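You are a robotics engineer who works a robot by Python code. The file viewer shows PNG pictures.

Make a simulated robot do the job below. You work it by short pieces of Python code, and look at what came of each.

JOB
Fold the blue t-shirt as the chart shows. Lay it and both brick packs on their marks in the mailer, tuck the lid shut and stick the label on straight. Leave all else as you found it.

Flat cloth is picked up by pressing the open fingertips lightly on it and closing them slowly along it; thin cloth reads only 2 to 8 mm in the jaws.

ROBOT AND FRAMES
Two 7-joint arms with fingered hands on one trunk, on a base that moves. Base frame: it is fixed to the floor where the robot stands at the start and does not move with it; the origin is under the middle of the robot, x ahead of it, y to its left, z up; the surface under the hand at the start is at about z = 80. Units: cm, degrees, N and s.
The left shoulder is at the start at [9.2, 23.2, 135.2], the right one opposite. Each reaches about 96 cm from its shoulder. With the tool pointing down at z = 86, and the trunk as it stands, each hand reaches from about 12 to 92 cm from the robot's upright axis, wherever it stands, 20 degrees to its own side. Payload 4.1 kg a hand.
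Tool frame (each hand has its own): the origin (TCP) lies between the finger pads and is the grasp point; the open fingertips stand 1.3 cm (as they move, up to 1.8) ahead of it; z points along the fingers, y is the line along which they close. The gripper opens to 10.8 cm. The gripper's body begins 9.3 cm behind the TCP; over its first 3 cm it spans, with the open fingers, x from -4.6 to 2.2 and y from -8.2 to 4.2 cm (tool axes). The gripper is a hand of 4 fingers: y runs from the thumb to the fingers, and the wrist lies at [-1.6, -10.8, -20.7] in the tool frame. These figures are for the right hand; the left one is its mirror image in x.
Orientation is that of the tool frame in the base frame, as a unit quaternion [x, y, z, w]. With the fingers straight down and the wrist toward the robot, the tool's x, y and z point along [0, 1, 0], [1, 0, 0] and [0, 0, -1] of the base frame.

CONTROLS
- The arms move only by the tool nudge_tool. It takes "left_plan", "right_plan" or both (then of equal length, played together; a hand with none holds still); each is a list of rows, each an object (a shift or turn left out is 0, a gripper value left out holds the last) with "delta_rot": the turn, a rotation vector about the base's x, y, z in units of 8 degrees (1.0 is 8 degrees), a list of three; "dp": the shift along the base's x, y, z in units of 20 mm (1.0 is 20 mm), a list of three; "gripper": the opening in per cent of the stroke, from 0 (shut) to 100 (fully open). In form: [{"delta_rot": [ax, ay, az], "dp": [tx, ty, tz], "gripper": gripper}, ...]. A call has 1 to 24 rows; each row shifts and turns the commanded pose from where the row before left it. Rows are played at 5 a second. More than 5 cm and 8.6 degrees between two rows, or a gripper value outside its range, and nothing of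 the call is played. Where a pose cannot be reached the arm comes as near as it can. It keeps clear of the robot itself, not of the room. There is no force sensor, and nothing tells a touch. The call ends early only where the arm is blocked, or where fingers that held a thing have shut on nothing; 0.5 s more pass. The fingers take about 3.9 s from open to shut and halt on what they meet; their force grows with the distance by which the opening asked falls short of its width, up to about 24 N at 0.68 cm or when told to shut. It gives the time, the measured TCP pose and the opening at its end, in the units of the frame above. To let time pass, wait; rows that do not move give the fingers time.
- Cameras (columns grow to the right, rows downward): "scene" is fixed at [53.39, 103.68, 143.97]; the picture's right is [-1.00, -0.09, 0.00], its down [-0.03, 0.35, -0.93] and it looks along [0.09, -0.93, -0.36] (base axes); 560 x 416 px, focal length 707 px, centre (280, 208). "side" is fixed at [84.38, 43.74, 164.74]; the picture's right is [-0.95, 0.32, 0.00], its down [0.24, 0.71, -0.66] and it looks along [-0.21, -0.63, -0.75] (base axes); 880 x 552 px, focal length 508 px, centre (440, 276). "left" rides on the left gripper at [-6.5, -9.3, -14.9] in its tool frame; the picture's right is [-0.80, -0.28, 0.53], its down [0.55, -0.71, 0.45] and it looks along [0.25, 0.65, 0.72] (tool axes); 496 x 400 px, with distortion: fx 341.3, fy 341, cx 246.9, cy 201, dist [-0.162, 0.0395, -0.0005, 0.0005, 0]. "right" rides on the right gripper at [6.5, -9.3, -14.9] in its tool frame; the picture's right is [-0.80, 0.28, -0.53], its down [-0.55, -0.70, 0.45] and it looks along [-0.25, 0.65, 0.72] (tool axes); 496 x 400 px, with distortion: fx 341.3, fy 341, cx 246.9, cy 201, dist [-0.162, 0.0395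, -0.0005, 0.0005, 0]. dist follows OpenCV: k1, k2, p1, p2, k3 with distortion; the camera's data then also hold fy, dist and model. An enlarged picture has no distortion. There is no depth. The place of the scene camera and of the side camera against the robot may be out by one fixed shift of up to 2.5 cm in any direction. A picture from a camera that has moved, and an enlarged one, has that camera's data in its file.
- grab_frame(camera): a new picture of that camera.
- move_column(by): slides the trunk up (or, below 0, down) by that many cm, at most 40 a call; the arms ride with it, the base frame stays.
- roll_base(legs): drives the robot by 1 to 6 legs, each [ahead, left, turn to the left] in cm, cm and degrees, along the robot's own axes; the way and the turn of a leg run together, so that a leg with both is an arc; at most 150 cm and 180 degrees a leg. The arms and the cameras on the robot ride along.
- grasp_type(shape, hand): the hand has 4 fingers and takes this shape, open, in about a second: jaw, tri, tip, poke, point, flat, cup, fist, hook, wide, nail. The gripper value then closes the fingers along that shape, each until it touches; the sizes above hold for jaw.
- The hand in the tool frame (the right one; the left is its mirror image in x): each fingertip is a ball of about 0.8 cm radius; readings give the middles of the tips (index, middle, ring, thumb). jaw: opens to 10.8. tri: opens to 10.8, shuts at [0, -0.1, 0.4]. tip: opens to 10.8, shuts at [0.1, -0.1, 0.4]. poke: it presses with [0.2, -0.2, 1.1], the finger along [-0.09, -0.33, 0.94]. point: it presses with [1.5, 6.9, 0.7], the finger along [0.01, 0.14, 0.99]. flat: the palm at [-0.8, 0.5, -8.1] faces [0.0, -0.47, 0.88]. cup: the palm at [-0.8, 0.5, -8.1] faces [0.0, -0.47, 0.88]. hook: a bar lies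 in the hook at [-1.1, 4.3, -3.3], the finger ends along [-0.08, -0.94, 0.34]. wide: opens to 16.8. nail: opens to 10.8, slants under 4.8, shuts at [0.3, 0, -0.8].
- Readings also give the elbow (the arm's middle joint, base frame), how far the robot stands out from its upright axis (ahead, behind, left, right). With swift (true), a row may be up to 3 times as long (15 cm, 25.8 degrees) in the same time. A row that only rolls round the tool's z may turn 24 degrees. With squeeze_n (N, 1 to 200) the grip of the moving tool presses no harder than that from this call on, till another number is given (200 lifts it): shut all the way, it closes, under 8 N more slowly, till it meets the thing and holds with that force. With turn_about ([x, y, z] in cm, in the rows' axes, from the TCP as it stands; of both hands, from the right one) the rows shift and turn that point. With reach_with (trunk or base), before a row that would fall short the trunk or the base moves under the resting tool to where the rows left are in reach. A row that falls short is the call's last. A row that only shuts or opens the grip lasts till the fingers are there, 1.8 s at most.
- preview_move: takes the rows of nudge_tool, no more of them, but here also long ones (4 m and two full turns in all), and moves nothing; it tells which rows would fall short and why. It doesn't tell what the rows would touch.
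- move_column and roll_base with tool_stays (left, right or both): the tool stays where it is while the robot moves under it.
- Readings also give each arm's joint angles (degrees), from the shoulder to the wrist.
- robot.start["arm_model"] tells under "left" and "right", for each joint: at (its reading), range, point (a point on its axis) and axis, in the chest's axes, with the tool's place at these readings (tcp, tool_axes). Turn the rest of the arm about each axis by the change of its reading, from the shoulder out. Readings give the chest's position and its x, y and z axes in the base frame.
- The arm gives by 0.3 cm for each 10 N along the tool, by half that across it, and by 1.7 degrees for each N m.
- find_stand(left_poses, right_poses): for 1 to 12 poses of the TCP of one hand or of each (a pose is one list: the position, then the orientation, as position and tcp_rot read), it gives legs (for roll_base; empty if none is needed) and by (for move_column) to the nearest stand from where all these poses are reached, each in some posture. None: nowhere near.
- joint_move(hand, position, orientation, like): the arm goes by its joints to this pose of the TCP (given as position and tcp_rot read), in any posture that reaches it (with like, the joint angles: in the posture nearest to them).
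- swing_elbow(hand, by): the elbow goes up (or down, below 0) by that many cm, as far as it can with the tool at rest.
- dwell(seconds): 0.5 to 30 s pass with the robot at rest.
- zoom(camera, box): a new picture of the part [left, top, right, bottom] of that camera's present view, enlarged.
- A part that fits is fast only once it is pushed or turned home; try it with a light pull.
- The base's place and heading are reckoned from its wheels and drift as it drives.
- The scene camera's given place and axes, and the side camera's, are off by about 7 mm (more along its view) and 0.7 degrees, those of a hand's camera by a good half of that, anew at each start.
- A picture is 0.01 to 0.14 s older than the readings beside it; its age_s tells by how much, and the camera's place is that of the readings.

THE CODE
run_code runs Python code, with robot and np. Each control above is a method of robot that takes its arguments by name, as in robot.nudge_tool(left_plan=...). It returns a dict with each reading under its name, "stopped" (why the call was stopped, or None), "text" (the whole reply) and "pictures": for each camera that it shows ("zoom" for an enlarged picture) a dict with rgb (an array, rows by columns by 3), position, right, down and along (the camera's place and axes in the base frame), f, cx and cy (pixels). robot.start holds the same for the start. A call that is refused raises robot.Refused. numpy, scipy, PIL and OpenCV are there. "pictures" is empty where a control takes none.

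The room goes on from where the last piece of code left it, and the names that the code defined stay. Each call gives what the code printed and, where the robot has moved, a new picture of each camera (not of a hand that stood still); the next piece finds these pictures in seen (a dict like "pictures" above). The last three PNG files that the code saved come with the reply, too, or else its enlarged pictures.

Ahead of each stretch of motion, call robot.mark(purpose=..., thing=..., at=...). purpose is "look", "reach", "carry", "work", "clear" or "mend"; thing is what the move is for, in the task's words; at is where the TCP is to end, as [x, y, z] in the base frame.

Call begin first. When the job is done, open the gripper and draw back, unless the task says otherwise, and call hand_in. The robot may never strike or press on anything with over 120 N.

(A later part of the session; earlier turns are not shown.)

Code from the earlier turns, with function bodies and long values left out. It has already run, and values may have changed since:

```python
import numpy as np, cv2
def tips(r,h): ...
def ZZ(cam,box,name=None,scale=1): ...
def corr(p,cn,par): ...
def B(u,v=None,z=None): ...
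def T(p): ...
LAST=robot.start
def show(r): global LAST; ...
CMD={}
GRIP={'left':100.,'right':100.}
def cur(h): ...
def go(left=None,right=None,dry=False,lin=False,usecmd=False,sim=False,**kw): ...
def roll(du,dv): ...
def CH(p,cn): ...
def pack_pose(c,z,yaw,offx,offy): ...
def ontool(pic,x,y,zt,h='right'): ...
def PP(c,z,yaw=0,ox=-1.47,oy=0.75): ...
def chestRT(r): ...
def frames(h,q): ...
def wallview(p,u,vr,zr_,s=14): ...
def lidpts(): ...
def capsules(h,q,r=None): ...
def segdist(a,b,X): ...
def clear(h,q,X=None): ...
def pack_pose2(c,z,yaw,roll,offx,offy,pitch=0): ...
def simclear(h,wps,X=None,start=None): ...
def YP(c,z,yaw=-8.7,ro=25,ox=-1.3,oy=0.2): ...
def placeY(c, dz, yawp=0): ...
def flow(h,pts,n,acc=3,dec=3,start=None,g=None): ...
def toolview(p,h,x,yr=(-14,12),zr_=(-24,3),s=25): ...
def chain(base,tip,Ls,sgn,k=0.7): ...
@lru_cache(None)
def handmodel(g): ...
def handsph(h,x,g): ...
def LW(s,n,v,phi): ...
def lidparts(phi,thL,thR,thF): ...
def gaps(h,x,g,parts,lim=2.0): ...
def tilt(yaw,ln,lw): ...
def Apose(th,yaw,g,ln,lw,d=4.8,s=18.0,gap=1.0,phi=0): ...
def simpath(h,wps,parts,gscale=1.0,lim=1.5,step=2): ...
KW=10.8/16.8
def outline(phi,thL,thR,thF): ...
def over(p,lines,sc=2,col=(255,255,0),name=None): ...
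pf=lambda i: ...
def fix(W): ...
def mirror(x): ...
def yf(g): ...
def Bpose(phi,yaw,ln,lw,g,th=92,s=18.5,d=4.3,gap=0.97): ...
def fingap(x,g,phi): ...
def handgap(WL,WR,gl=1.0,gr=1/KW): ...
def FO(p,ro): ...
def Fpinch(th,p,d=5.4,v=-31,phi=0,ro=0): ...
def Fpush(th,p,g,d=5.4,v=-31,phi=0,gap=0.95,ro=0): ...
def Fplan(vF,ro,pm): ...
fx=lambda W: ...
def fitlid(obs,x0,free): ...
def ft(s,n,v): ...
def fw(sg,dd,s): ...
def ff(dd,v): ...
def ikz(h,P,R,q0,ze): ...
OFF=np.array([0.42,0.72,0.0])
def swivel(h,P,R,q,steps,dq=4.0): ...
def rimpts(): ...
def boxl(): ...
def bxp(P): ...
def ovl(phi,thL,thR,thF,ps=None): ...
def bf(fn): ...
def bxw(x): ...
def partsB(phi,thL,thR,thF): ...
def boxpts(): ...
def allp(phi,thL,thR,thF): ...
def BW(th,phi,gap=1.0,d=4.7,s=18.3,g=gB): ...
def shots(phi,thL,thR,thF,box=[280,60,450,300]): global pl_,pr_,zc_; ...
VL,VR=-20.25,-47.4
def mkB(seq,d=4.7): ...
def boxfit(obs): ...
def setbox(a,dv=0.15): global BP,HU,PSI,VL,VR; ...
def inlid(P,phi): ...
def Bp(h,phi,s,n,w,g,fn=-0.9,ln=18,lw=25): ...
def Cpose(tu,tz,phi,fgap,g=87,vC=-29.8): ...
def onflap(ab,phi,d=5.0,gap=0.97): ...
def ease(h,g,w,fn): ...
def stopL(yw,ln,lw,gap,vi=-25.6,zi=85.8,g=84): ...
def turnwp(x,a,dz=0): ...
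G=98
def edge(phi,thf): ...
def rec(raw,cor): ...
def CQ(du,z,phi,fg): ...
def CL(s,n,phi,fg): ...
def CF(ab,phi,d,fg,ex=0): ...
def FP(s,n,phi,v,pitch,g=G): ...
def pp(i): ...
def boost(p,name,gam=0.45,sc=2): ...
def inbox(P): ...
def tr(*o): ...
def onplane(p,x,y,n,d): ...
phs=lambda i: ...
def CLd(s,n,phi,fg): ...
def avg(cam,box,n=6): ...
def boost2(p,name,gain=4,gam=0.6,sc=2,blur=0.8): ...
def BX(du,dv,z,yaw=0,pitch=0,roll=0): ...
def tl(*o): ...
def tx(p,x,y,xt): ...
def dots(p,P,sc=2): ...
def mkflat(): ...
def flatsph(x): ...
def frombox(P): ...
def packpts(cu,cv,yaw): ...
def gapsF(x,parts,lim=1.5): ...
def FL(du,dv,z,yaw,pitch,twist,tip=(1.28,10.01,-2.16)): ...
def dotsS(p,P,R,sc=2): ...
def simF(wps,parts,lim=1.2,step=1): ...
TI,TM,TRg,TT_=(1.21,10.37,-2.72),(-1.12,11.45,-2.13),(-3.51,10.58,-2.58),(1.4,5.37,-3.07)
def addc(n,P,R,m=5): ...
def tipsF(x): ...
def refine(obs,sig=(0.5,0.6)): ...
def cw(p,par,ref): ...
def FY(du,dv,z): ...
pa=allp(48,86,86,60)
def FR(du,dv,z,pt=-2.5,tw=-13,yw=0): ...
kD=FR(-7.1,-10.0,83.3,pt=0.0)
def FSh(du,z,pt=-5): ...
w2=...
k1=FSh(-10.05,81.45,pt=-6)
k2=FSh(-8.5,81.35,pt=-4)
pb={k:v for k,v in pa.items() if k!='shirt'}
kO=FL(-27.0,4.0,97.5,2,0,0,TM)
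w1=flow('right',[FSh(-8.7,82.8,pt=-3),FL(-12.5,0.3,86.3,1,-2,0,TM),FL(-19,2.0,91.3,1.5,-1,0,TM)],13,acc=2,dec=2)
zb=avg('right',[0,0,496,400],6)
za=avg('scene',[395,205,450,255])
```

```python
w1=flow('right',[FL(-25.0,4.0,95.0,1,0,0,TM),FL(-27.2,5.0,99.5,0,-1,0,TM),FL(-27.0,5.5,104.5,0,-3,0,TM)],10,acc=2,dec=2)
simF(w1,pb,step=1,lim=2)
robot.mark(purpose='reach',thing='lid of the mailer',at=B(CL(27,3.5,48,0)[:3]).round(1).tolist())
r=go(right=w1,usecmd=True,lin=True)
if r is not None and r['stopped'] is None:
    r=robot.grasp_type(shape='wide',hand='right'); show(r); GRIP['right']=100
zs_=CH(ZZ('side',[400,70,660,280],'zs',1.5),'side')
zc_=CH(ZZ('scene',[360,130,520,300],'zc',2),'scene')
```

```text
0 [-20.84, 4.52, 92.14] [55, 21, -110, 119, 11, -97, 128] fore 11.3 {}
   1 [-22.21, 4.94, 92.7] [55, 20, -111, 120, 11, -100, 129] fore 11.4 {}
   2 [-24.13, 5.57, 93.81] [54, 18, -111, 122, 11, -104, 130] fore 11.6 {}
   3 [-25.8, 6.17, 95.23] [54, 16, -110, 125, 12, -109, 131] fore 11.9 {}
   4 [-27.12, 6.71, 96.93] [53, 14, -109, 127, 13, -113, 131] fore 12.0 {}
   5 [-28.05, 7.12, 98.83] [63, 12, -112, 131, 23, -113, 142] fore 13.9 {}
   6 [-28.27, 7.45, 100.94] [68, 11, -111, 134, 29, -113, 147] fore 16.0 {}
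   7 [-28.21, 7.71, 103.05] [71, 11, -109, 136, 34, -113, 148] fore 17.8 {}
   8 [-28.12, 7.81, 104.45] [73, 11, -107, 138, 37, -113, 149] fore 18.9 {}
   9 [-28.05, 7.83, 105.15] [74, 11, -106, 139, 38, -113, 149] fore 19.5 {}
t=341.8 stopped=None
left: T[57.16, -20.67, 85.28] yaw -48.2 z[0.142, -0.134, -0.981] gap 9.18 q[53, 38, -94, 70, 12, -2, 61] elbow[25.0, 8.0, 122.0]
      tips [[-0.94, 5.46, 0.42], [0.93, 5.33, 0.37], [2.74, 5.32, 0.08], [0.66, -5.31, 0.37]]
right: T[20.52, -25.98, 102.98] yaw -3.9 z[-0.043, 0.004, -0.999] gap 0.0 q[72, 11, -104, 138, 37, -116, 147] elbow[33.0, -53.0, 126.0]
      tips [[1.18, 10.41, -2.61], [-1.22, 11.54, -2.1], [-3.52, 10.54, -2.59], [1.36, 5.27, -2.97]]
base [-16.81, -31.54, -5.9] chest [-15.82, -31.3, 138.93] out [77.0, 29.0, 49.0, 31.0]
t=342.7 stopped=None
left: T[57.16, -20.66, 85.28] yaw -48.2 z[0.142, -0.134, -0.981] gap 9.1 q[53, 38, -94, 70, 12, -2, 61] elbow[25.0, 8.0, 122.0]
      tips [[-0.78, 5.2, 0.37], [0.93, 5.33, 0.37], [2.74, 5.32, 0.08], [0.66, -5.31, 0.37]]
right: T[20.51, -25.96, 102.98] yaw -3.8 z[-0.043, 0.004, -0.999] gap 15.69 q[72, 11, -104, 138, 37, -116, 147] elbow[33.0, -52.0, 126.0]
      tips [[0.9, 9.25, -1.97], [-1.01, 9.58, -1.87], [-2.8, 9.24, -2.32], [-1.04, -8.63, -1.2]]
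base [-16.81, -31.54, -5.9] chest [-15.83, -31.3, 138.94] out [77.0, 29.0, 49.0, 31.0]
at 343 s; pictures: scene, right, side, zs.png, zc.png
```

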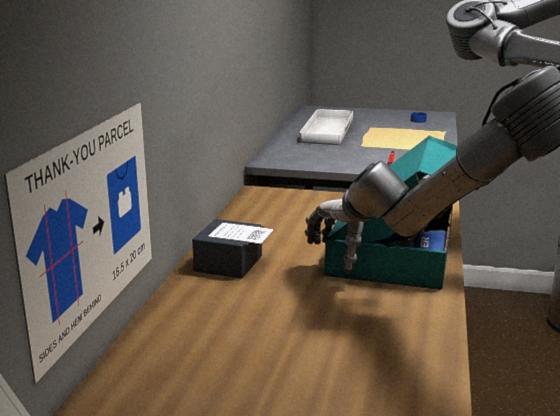

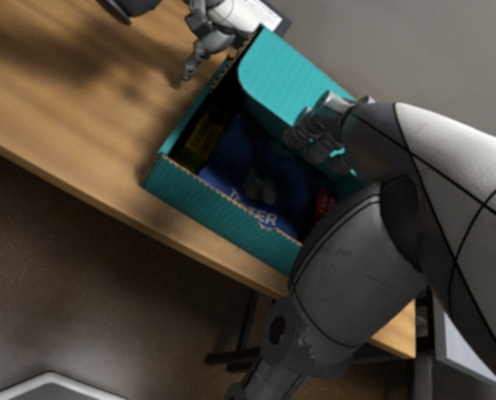

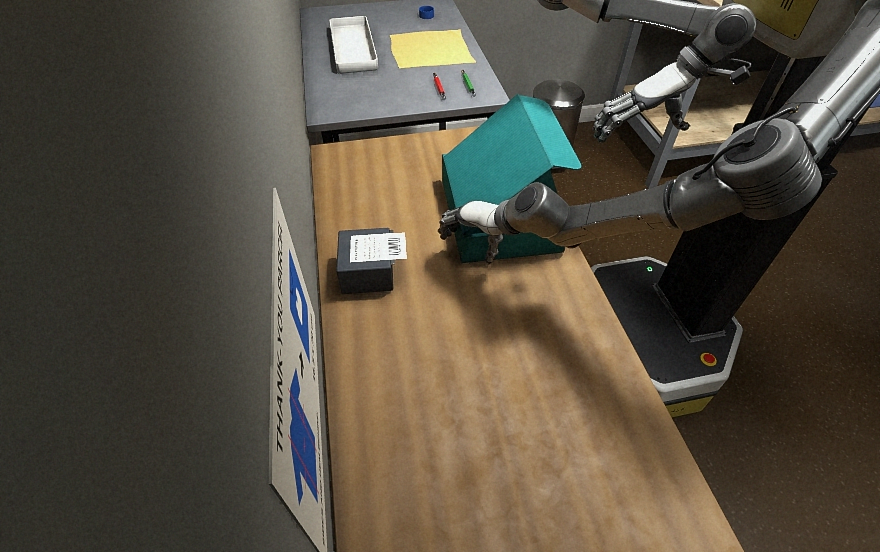

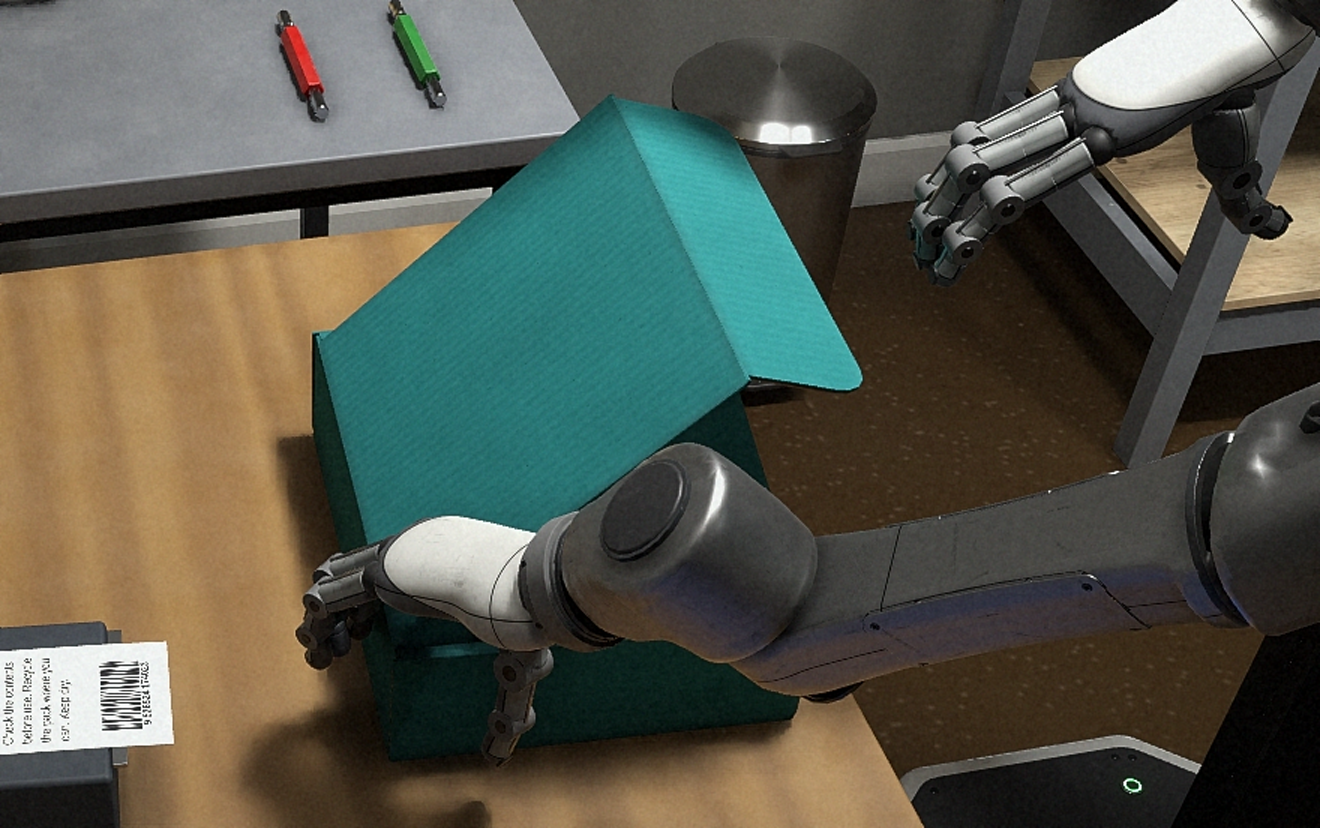

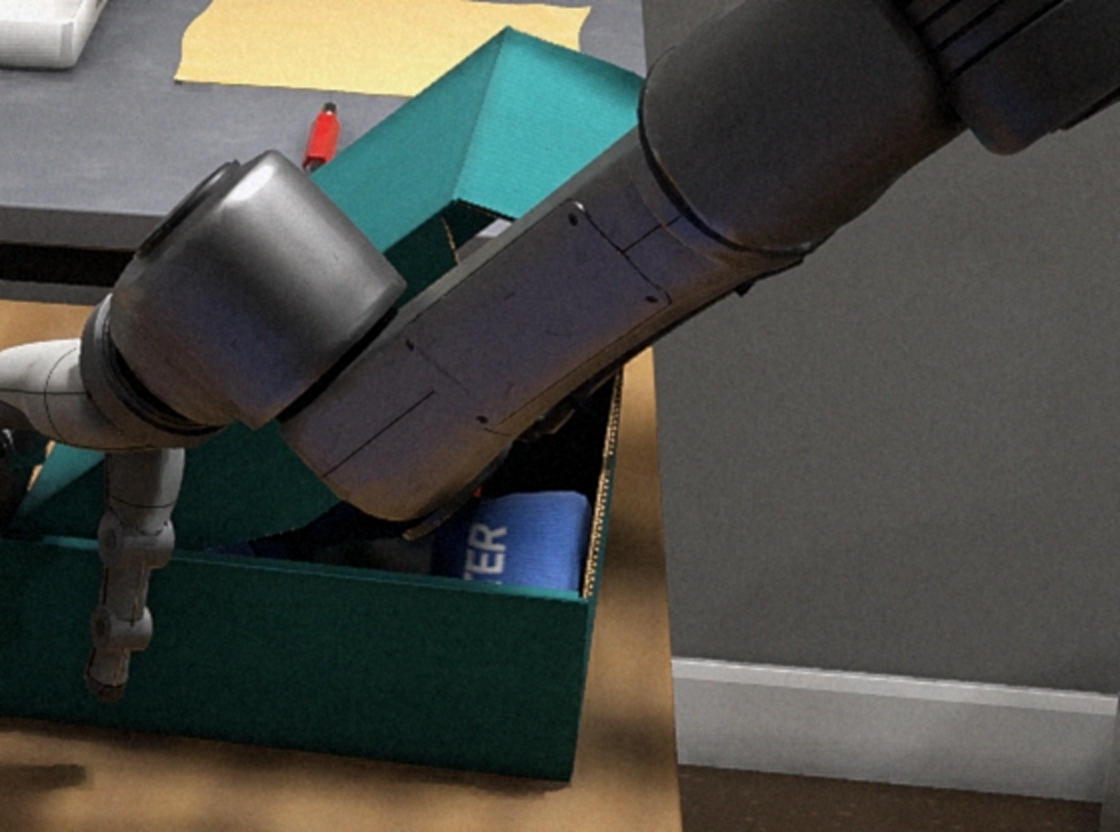

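```python
zb=avg('right',[130,80,370,290],10); boost2(zb,'zb',3.5)
VC=float((VL+VR)/2+7.6)
print('index left at',inbox(T(tips(LAST,'left'))-OFF).round(1))
kL=CL(27.0,3.5,47.8,0.0)
w1=flow('right',[BX(-28,7.5,106.2,0,-5),BX(-19,8.3,106.0,0,-10),CL(27.0,3.5,47.8,1.2),kL],15,acc=2,dec=3,g=([1,11],[100,G*KW]))
w2=flow('right',[CL(27.0,3.5,54,-0.15),CL(26.9,3.6,60,-0.15),CL(26.8,3.7,67,-0.15)],9,acc=2,dec=2,start=kL)
simpath('right',w1,allp(47.8,86,86,60),gscale=1/KW,step=1,lim=2)
print(handgap([(1,CMD['left'],84)]*24,[(a,b,G*KW) for a,b,c in w1+w2]))
go(right=w1+w2,usecmd=True,lin=True,dry=True)
```

```text
index left at [[ 1.1 10.2 85.9]
 [ 2.4 11.3 86. ]
 [ 3.6 12.7 86.3]
 [-5.3 18.4 83.9]]
   0 [20.9, -26.0, 103.3, -3.7, -3.0, 0.0] 100 [74, 12, -104, 139, 38, -113, 147] 0.0 {}
   1 [22.3, -26.0, 104.0, -3.7, -3.1, 0.0] 96 [75, 14, -103, 138, 39, -111, 146] 0.0 {}
   2 [24.4, -26.0, 104.8, -3.7, -3.4, 0.0] 93 [76, 16, -101, 137, 40, -109, 142] 0.0 {}
   3 [26.6, -25.9, 105.6, -3.7, -3.9, 0.0] 89 [77, 19, -99, 136, 41, -106, 139] 0.0 {}
   4 [28.8, -25.9, 106.0, -3.7, -4.4, 0.0] 85 [78, 21, -97, 134, 42, -103, 136] 0.0 {}
   5 [31.0, -25.8, 106.2, -3.7, -5.1, 0.0] 82 [78, 23, -96, 131, 43, -100, 132] 0.0 {}
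   6 [33.3, -25.8, 106.2, -3.7, -5.9, 0.0] 78 [79, 24, -95, 128, 44, -96, 129] 0.0 {'middle-flap': 1.2, 'index-flap': 1.3, 'ring-flap': 1.6, 'middle-panel': 1.7, 'index-panel': 1.7, 'ring-panel': 2.0}
   7 [35.6, -25.7, 106.2, -3.7, -7.0, 0.0] 74 [79, 25, -94, 125, 45, -93, 125] 0.0 {'middle-flap': 0.7, 'index-flap': 0.7, 'middle-panel': 0.8, 'index-panel': 0.8, 'ring-flap': 1.1, 'ring-panel': 1.2}
   8 [37.8, -25.7, 106.1, -3.7, -8.4, 0.0] 70 [79, 26, -93, 121, 47, -90, 121] 0.0 {'middle-panel': 1.7, 'index-panel': 1.8, 'middle-flap': 1.9, 'index-flap': 1.9}
   9 [40.1, -25.6, 106.0, -3.7, -10.2, 0.0] 67 [80, 27, -92, 117, 49, -86, 117] 0.0 {}
   10 [41.6, -25.7, 104.3, -3.7, -11.5, 0.0] 63 [78, 27, -93, 113, 50, -83, 114] 0.0 {}
   11 [42.4, -25.8, 102.3, -3.7, -13.7, 0.0] 63 [77, 26, -93, 109, 51, -80, 112] 0.0 {'thumb-flap': 0.8, 'middle-panel': 1.2, 'index-panel': 1.2, 'ring-panel': 1.5}
   12 [42.4, -25.8, 101.8, -3.7, -16.7, 0.0] 63 [77, 26, -92, 108, 54, -79, 109] 0.0 {'middle-panel': 0.5, 'index-panel': 0.5, 'thumb-flap': 0.6, 'ring-panel': 0.9}
   13 [42.3, -25.8, 101.7, -3.7, -18.8, 0.0] 63 [77, 26, -91, 107, 56, -78, 108] 0.0 {'middle-panel': 0.1, 'index-panel': 0.2, 'ring-panel': 0.5, 'thumb-flap': 0.7}
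   14 [42.3, -25.7, 101.7, -3.7, -19.8, 0.0] 63 [77, 26, -91, 106, 57, -78, 107] 0.0 {'middle-panel': -0.0, 'index-panel': 0.0, 'ring-panel': 0.4, 'thumb-flap': 0.8}
[16.6, 15.6, 14.2, 12.8, 11.6, 10.4, 9.4, 8.7, 8.5, 8.6, 8.1, 7.1, 6.9, 6.9, 6.9, 7.0, 7.0, 6.8, 6.7, 6.6, 6.5, 6.4, 6.3, 6.2]
right 24 rows, max step 2.27 cm 3.1 deg
PREVIEW: every row is in reach
right fingertips at the last pose, as now bent (base frame): [[44.6, -31.1, 97.3], [44.2, -33.0, 97.1], [43.9, -34.6, 97.5], [26.4, -29.4, 96.8]]
at 343 s; pictures: scene, side, zb.png
```

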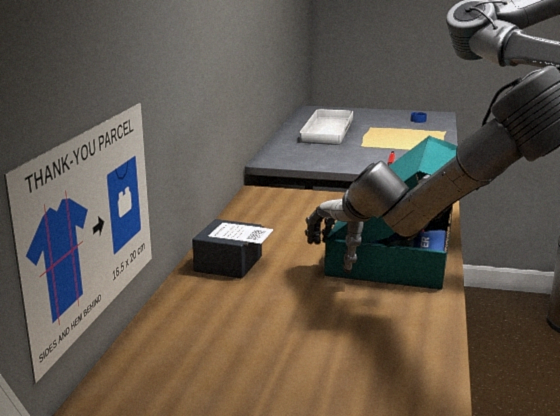

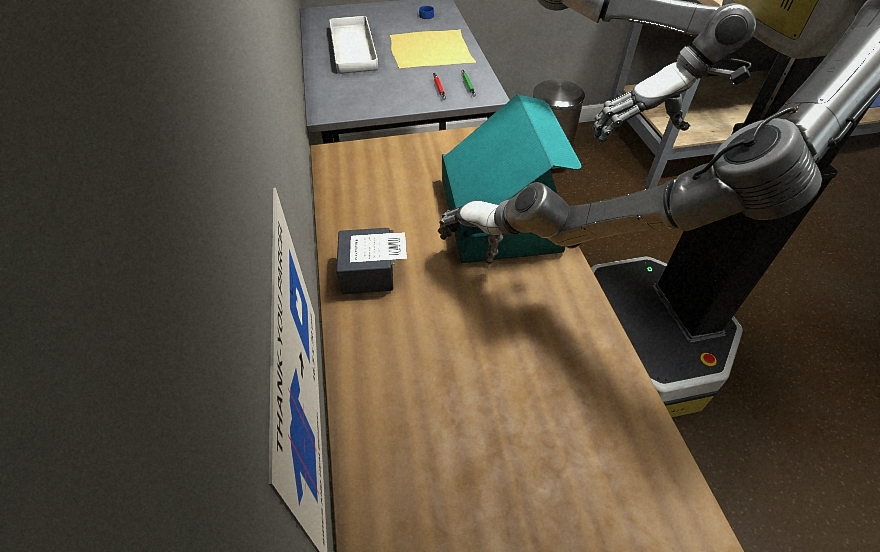

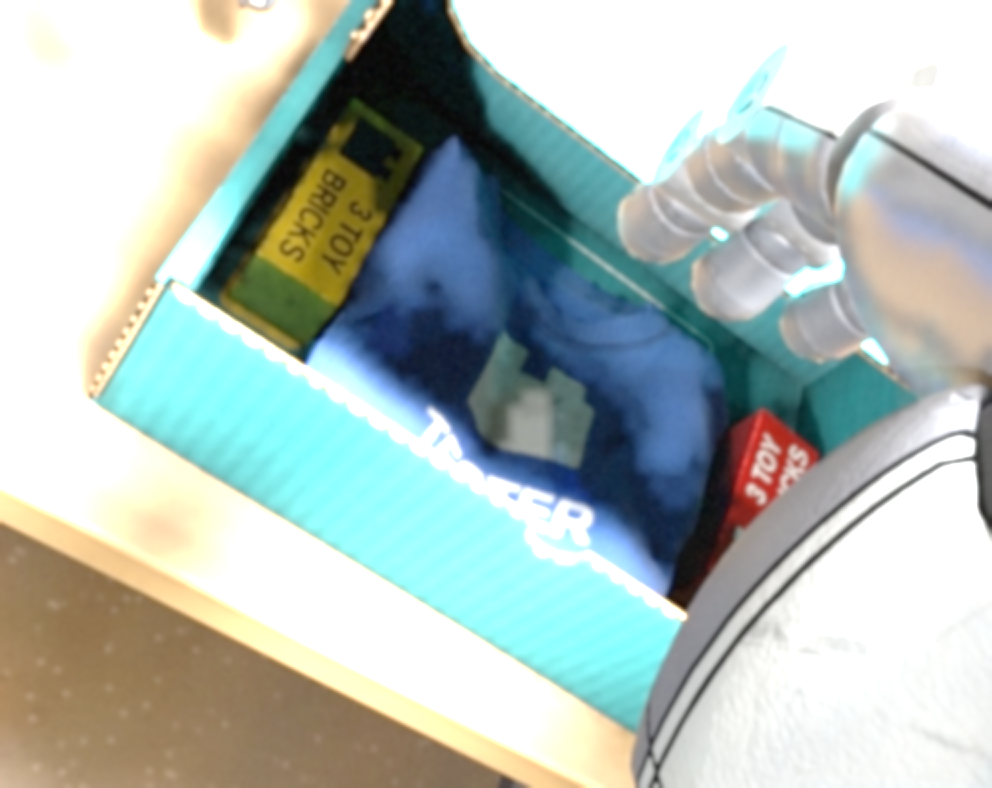

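```python
ob=[(zb,160/2,278/2,(-23.45,14.83,87.9)),(zb,90/2,397/2,(-23.42,14.8,79.9)),(zb,562/2,540/2,(-23.25,-0.1,87.9)),(zb,803/2,385/2,(-0.15,-13.95,80.27))]
par,e=refine(ob); print(par.round(2),e); zb2=corr(zb,0,par)
print('red rear',[onplane(zb2,x/2,y/2,[0,0,1],83.42).round(2)[:2].tolist() for x,y in[(762,408),(822,455)]],'yellow',[onplane(zb2,x/2,y/2,[0,0,1],83.42).round(2)[:2].tolist() for x,y in[(355,98),(423,150),(255,253),(337,308)]])
w1=flow('right',[BX(-28,7.5,106.9,0,-5),BX(-19,8.3,106.6,0,-10),CL(27.0,3.5,47.8,1.2),kL],15,acc=2,dec=3,g=([1,10],[100,G*KW]))
robot.mark(purpose='work',thing='lid of the mailer',at=B(w2[-1][1][:3]).round(1).tolist())
r=go(right=w1+w2,usecmd=True,lin=True)
shots(66.5,86,86,61,box=[370,170,490,300])
zs_=CH(ZZ('side',[380,90,640,290],'zs',1.5),'side')
```

```text
[-0.36 -0.31  0.14 -0.63  0.16  0.2 ] 0.09242975354061823
red rear [[-7.09, -9.64], [-7.23, -13.4]] yellow [[-6.7, 12.92], [-6.77, 9.46], [-16.7, 12.88], [-16.65, 9.35]]
t=348.2 stopped=None
left: T[57.16, -20.66, 85.28] yaw -48.3 z[0.142, -0.134, -0.981] gap 9.1 q[53, 38, -94, 70, 12, -2, 61] elbow[25.0, 8.0, 122.0]
      tips [[-0.76, 5.3, 0.4], [0.93, 5.33, 0.37], [2.74, 5.32, 0.08], [0.66, -5.31, 0.37]]
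right: T[38.99, -25.45, 95.23] yaw -3.9 z[0.003, 0.003, -1.0] gap 10.83 q[73, 19, -106, 110, 28, -86, 128] elbow[34.0, -58.0, 128.0]
      tips [[0.9, 6.05, 0.45], [-0.93, 6.07, 0.5], [-2.68, 6.15, -0.02], [-0.73, -6.03, 0.21]]
base [-16.81, -31.54, -5.9] chest [-15.8, -31.32, 139.01] out [77.0, 29.0, 49.0, 33.0]
left cmd-meas [ 0.03 -0.02 -0.08  0.18  0.02 -0.03]
right cmd-meas [-0.22 -0.07 -0.    0.22 -0.53 -0.18]
at 348 s; pictures: scene, right, side, zc.png, o.png, zs.png
```

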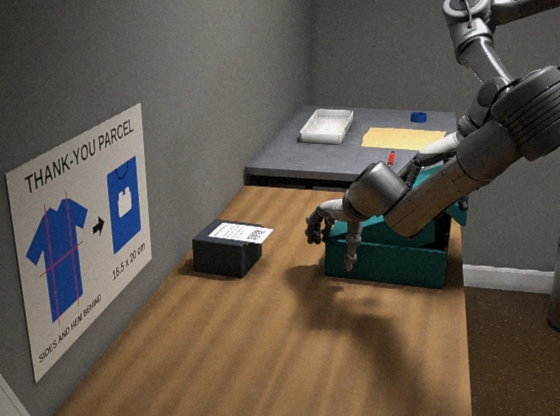

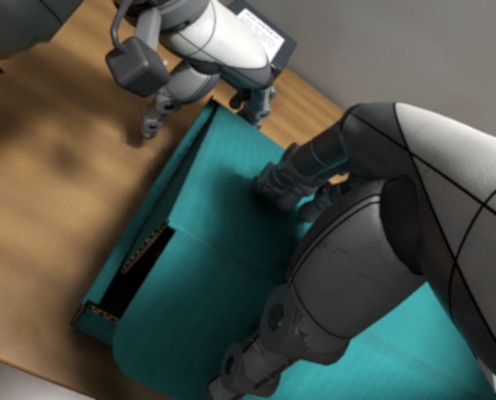

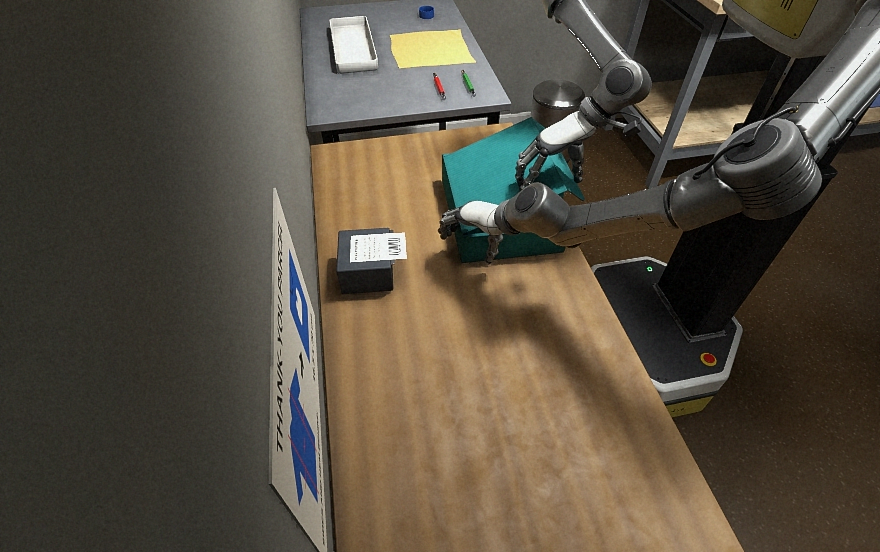

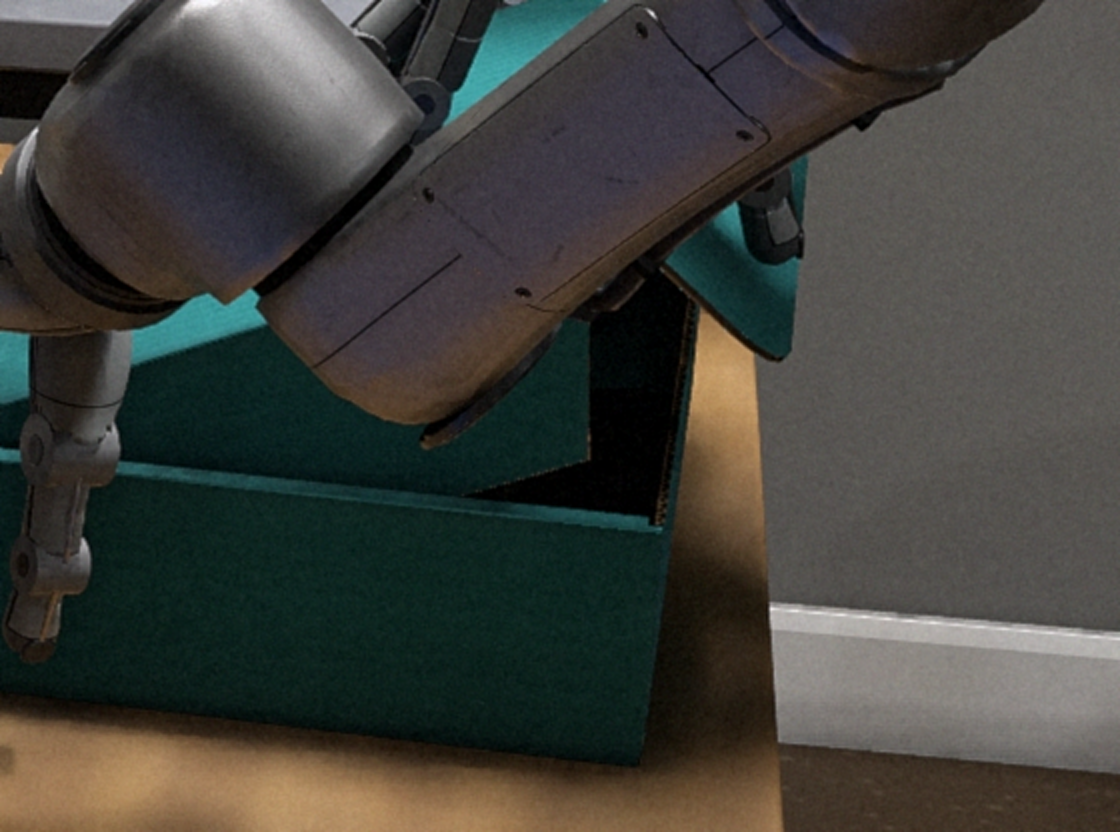

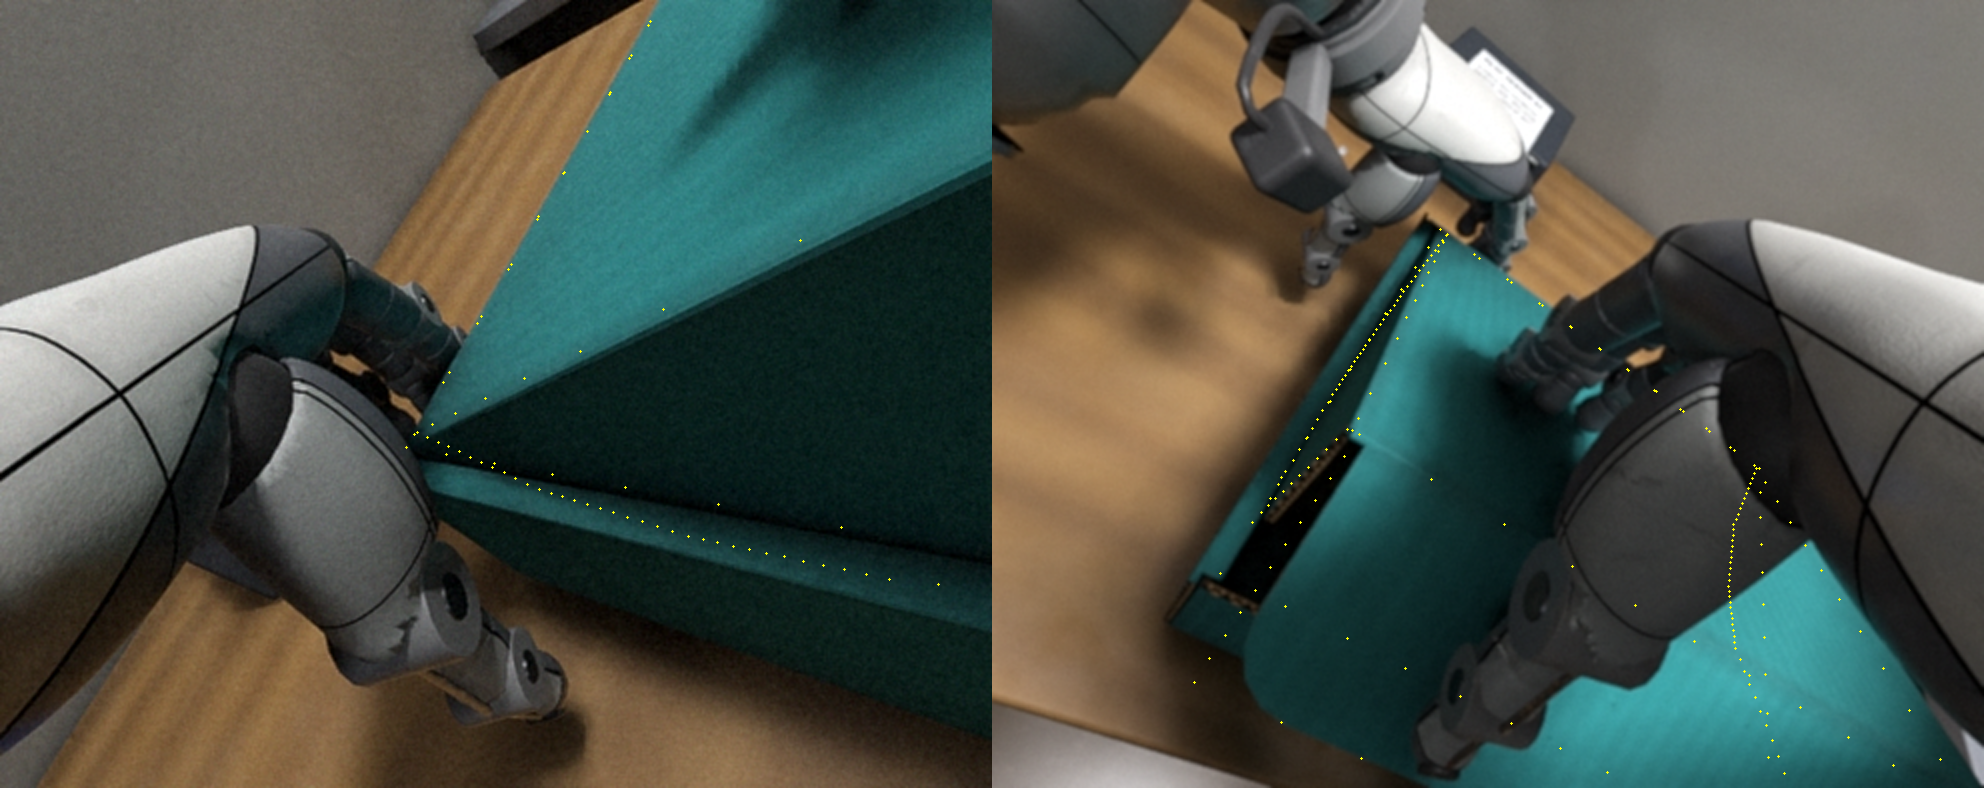

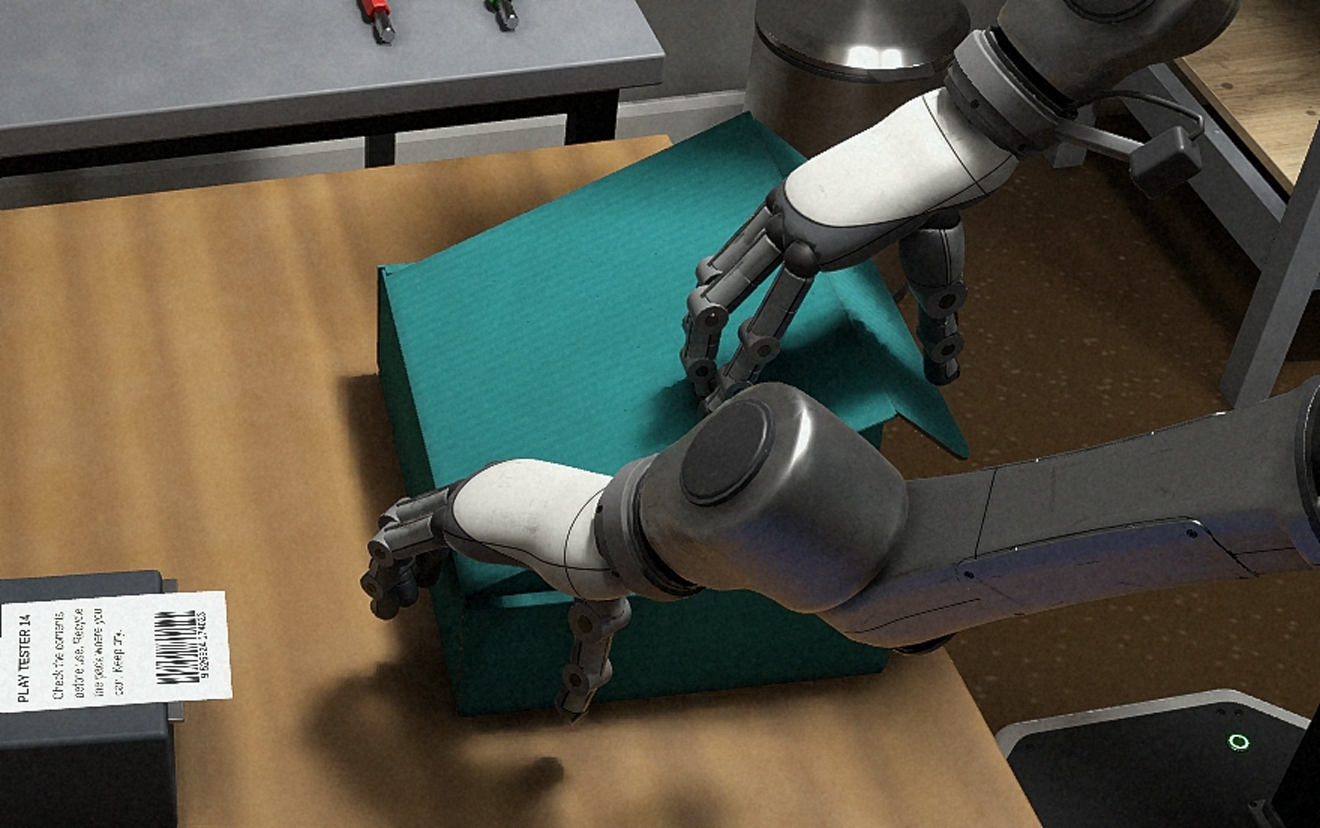

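```python
PHI=66.6
key=[CF(134,PHI,5.1,0.4),CF(150,PHI,4.95,0.5),CF(165,PHI,4.8,0.5),CF(175,PHI+0.6,4.65,0.4,0.25)]
w1=flow('right',key,12,acc=2,dec=1)
k2=[CF(176,70,4.65,0.0,0.2),CF(177,73,4.65,-0.1,0.15),CF(177,75.3,4.65,-0.1,0.1)]
w2=flow('right',k2,8,acc=1,dec=2,start=w1[-1][1])
print(handgap([(1,CMD['left'],84)]*24,[(a,b,G*KW) for a,b,c in w1+w2]))
robot.mark(purpose='work',thing='front flap of the mailer lid',at=B(w2[-1][1][:3]).round(1).tolist())
r=go(right=w1+w2,usecmd=True,lin=True)
shots(75.3,86,86,100,box=[400,190,490,300])
zs_=CH(ZZ('side',[380,90,640,290],'zs',1.5),'side')
```

```text
[6.2, 6.2, 6.3, 6.3, 6.3, 6.3, 6.4, 6.4, 6.5, 6.6, 6.5, 6.2, 6.3, 6.4, 6.3, 6.2, 6.1, 6.1, 6.1, 6.1]
t=352.5 stopped=None
left: T[57.3, -20.69, 85.35] yaw -48.0 z[0.14, -0.133, -0.981] gap 9.13 q[53, 38, -94, 70, 12, -2, 62] elbow[25.0, 8.0, 122.0]
      tips [[-0.93, 5.17, 0.49], [0.93, 5.33, 0.37], [2.74, 5.32, 0.08], [0.66, -5.31, 0.37]]
right: T[41.36, -25.61, 90.86] yaw -3.7 z[0.238, -0.011, -0.971] gap 10.37 q[69, 14, -115, 101, 13, -89, 134] elbow[32.0, -56.0, 124.0]
      tips [[0.9, 6.05, 0.45], [-1.01, 6.06, 0.41], [-2.68, 6.15, -0.02], [-0.66, -5.8, 0.28]]
base [-16.81, -31.55, -5.9] chest [-15.8, -31.34, 139.05] out [77.0, 29.0, 49.0, 31.0]
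left cmd-meas [-0.11  0.01 -0.15 -0.14  0.17  0.08]
right cmd-meas [-0.17 -0.07 -0.01 -0.06 -0.04 -0.26]
at 353 s; pictures: scene, right, side, zc.png, o.png, zs.png
```

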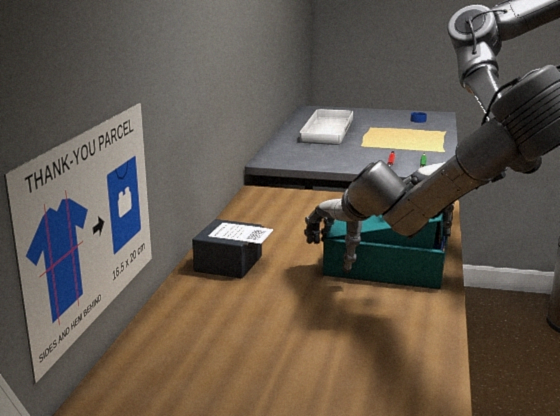

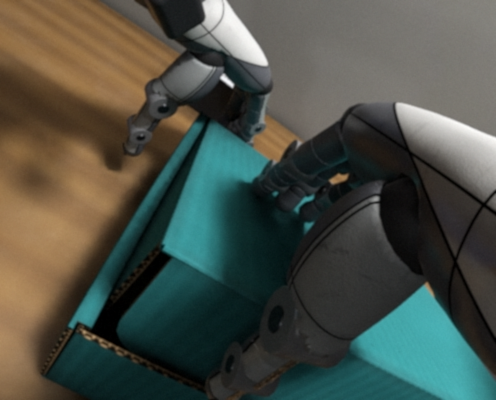

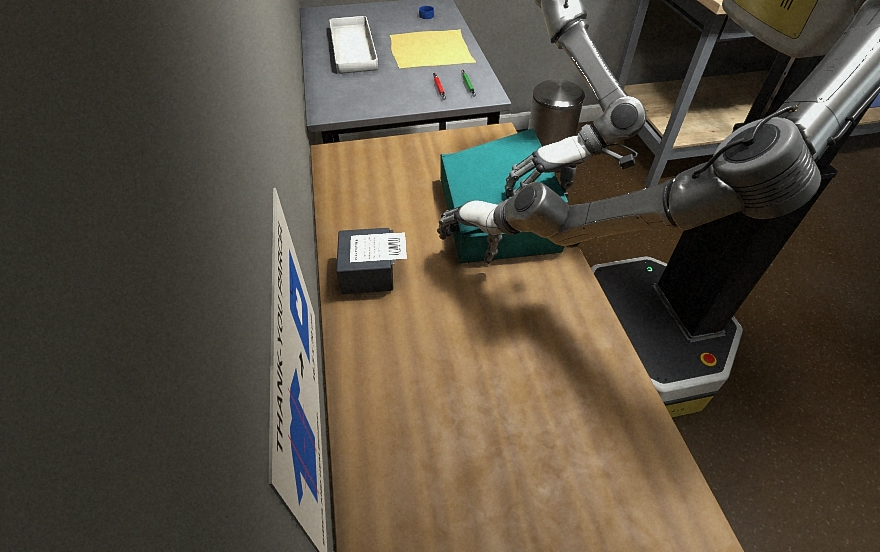

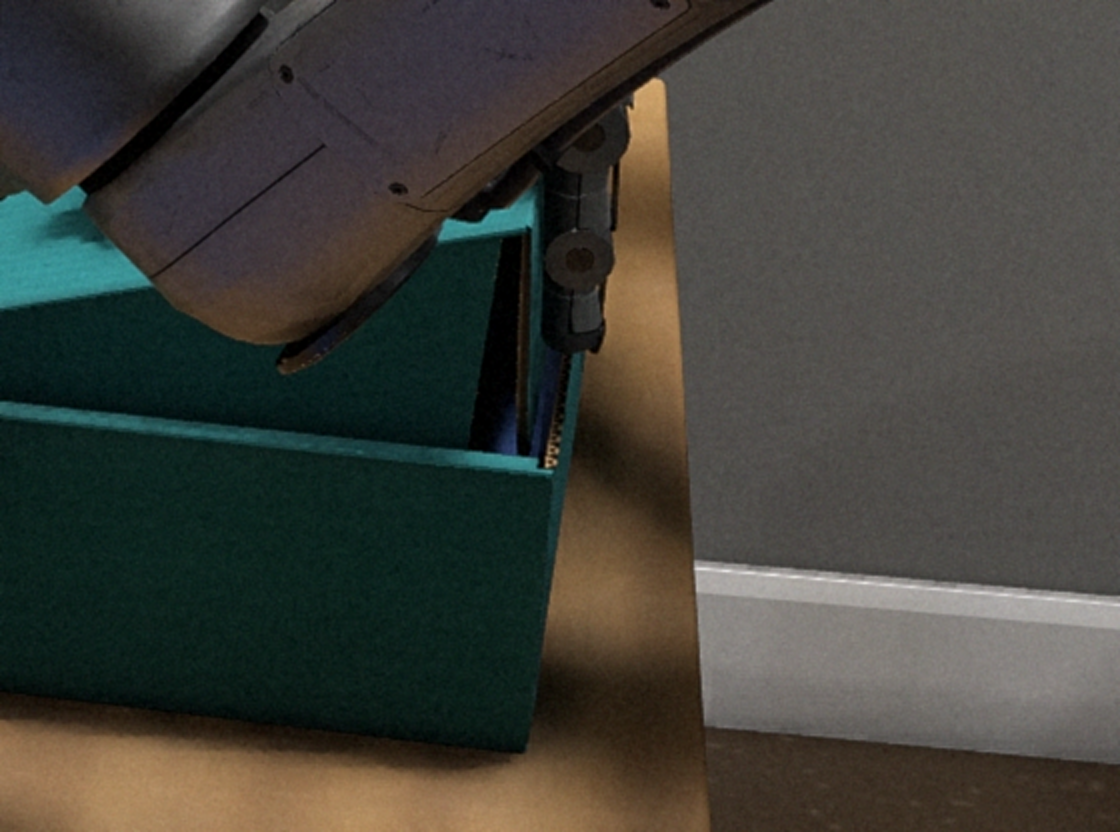

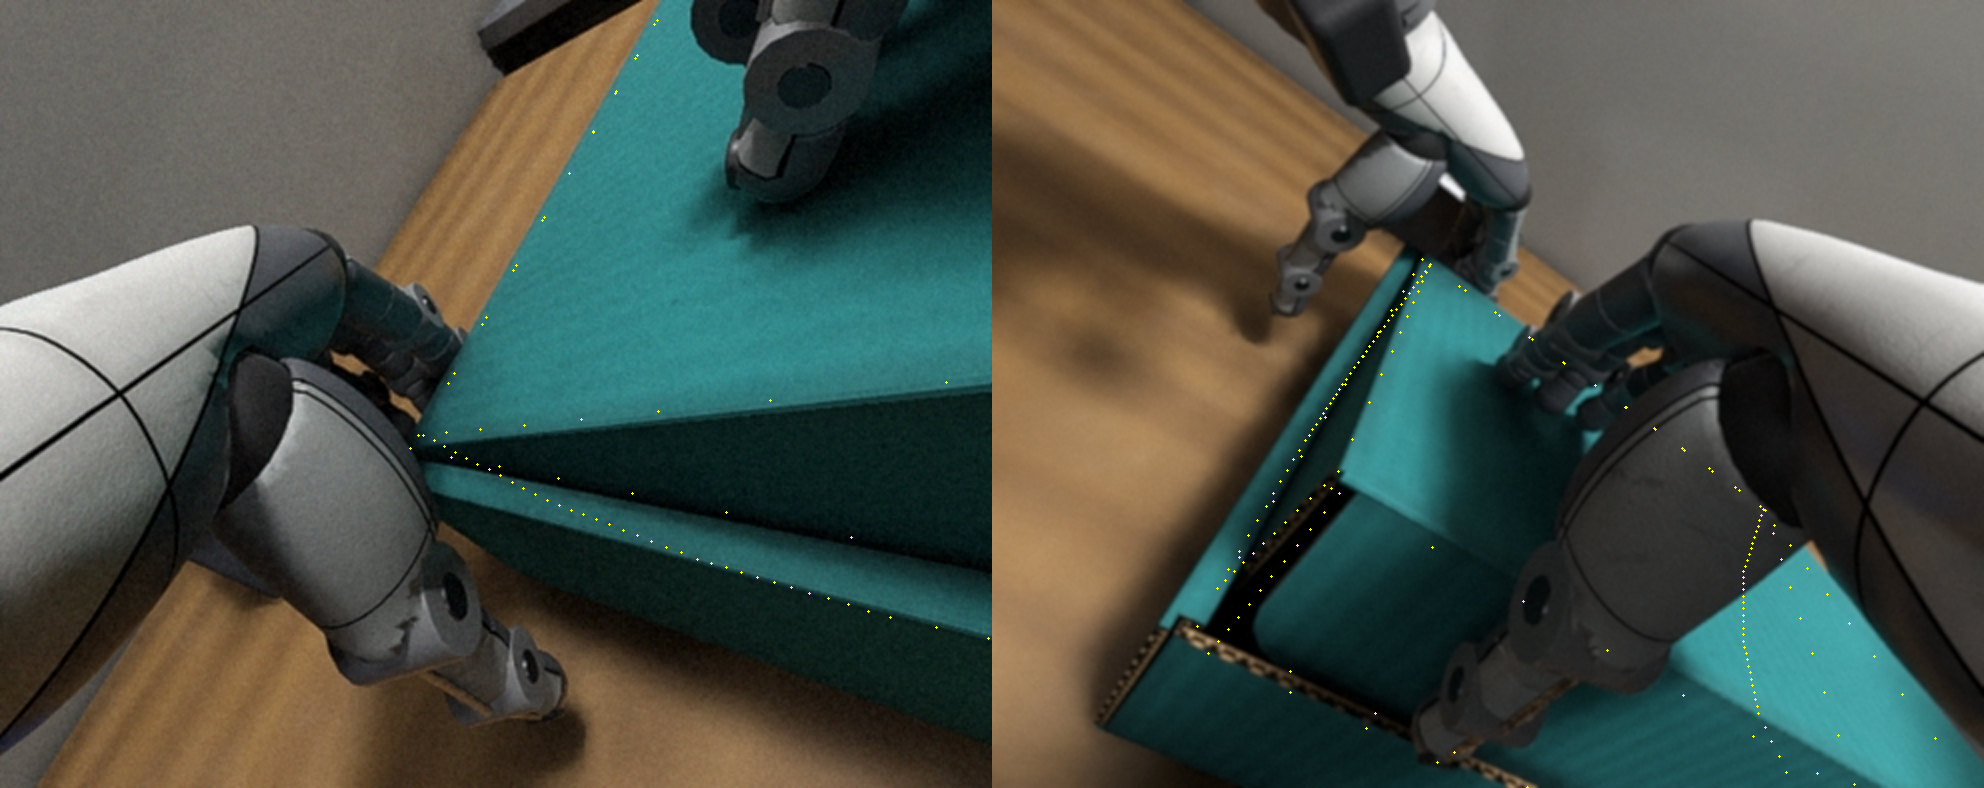

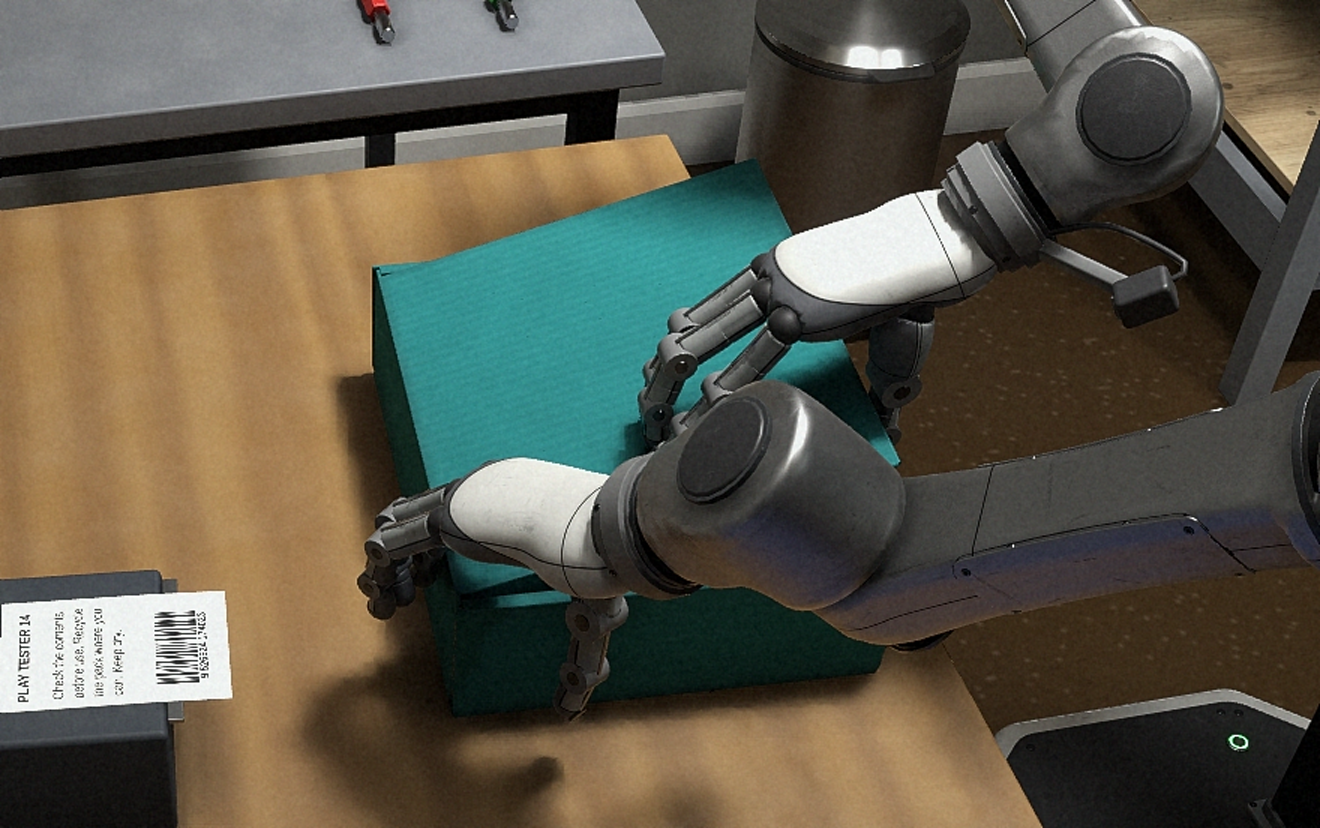

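```python
ob=[(zs_,459/1.5,607/1.5,'LBt'),(zs_,453/1.5,715/1.5,'LBb'),(zs_,874/1.5,673/1.5,'LFb'),(zs_,372/1.5,268/1.5,'RBt'),(zc_,551/2,472/2,'LFt'),(zc_,525/2,752/2,'LFb')]
a,e=boxfit(ob); print(a,e); setbox(a,0.1)
vm=(VL+VR)/2
for p in T(tips(LAST,'right'))-OFF: print(inlid(p,75.3).round(2)-[0,0,vm])
key=[FP(13.0,-1.5,75.3,vm+8.0,13),FP(16.5,-1.8,75.3,vm+4,11),FP(19.3,-1.5,75.3,vm+0.7,9),FP(19.6,-0.85,77,vm+0.4,8),FP(19.6,-0.8,82,vm+0.4,6)]
wr=flow('right',key,17,acc=2,dec=3)
robot.mark(purpose='work',thing='lid of the mailer',at=B(FP(19.6,-0.8,90,vm+0.4,3)[:3]).round(1).tolist())
r=go(right=wr,usecmd=True,lin=True)
shots(82,86,86,92,box=[310,190,480,300])
```

```text
[ 58.26 -36.01  -3.45] 0.17
[12.5  -0.82  9.4 ]
[12.51 -0.85  7.49]
[12.64 -1.26  5.81]
[23.    4.68  7.88]
t=356.4 stopped=None
left: T[57.16, -20.68, 85.29] yaw -48.2 z[0.142, -0.134, -0.981] gap 9.1 q[53, 38, -94, 70, 12, -2, 61] elbow[25.0, 8.0, 122.0]
      tips [[-0.88, 5.31, 0.46], [0.93, 5.33, 0.37], [2.74, 5.32, 0.08], [0.66, -5.31, 0.37]]
right: T[33.57, -33.21, 91.26] yaw -3.4 z[0.116, -0.005, -0.993] gap 10.37 q[66, 24, -118, 119, 11, -94, 137] elbow[32.0, -63.0, 125.0]
      tips [[0.83, 6.0, 0.42], [-1.01, 6.06, 0.41], [-2.68, 6.15, -0.02], [-0.73, -5.98, 0.17]]
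base [-16.81, -31.54, -5.9] chest [-15.82, -31.35, 138.97] out [77.0, 29.0, 49.0, 38.0]
left cmd-meas [ 0.03  0.   -0.09  0.07  0.02 -0.02]
right cmd-meas [-0.23 -0.05 -0.03 -0.03 -0.66 -0.14]
at 356 s; pictures: scene, right, side, zc.png, o.png
```

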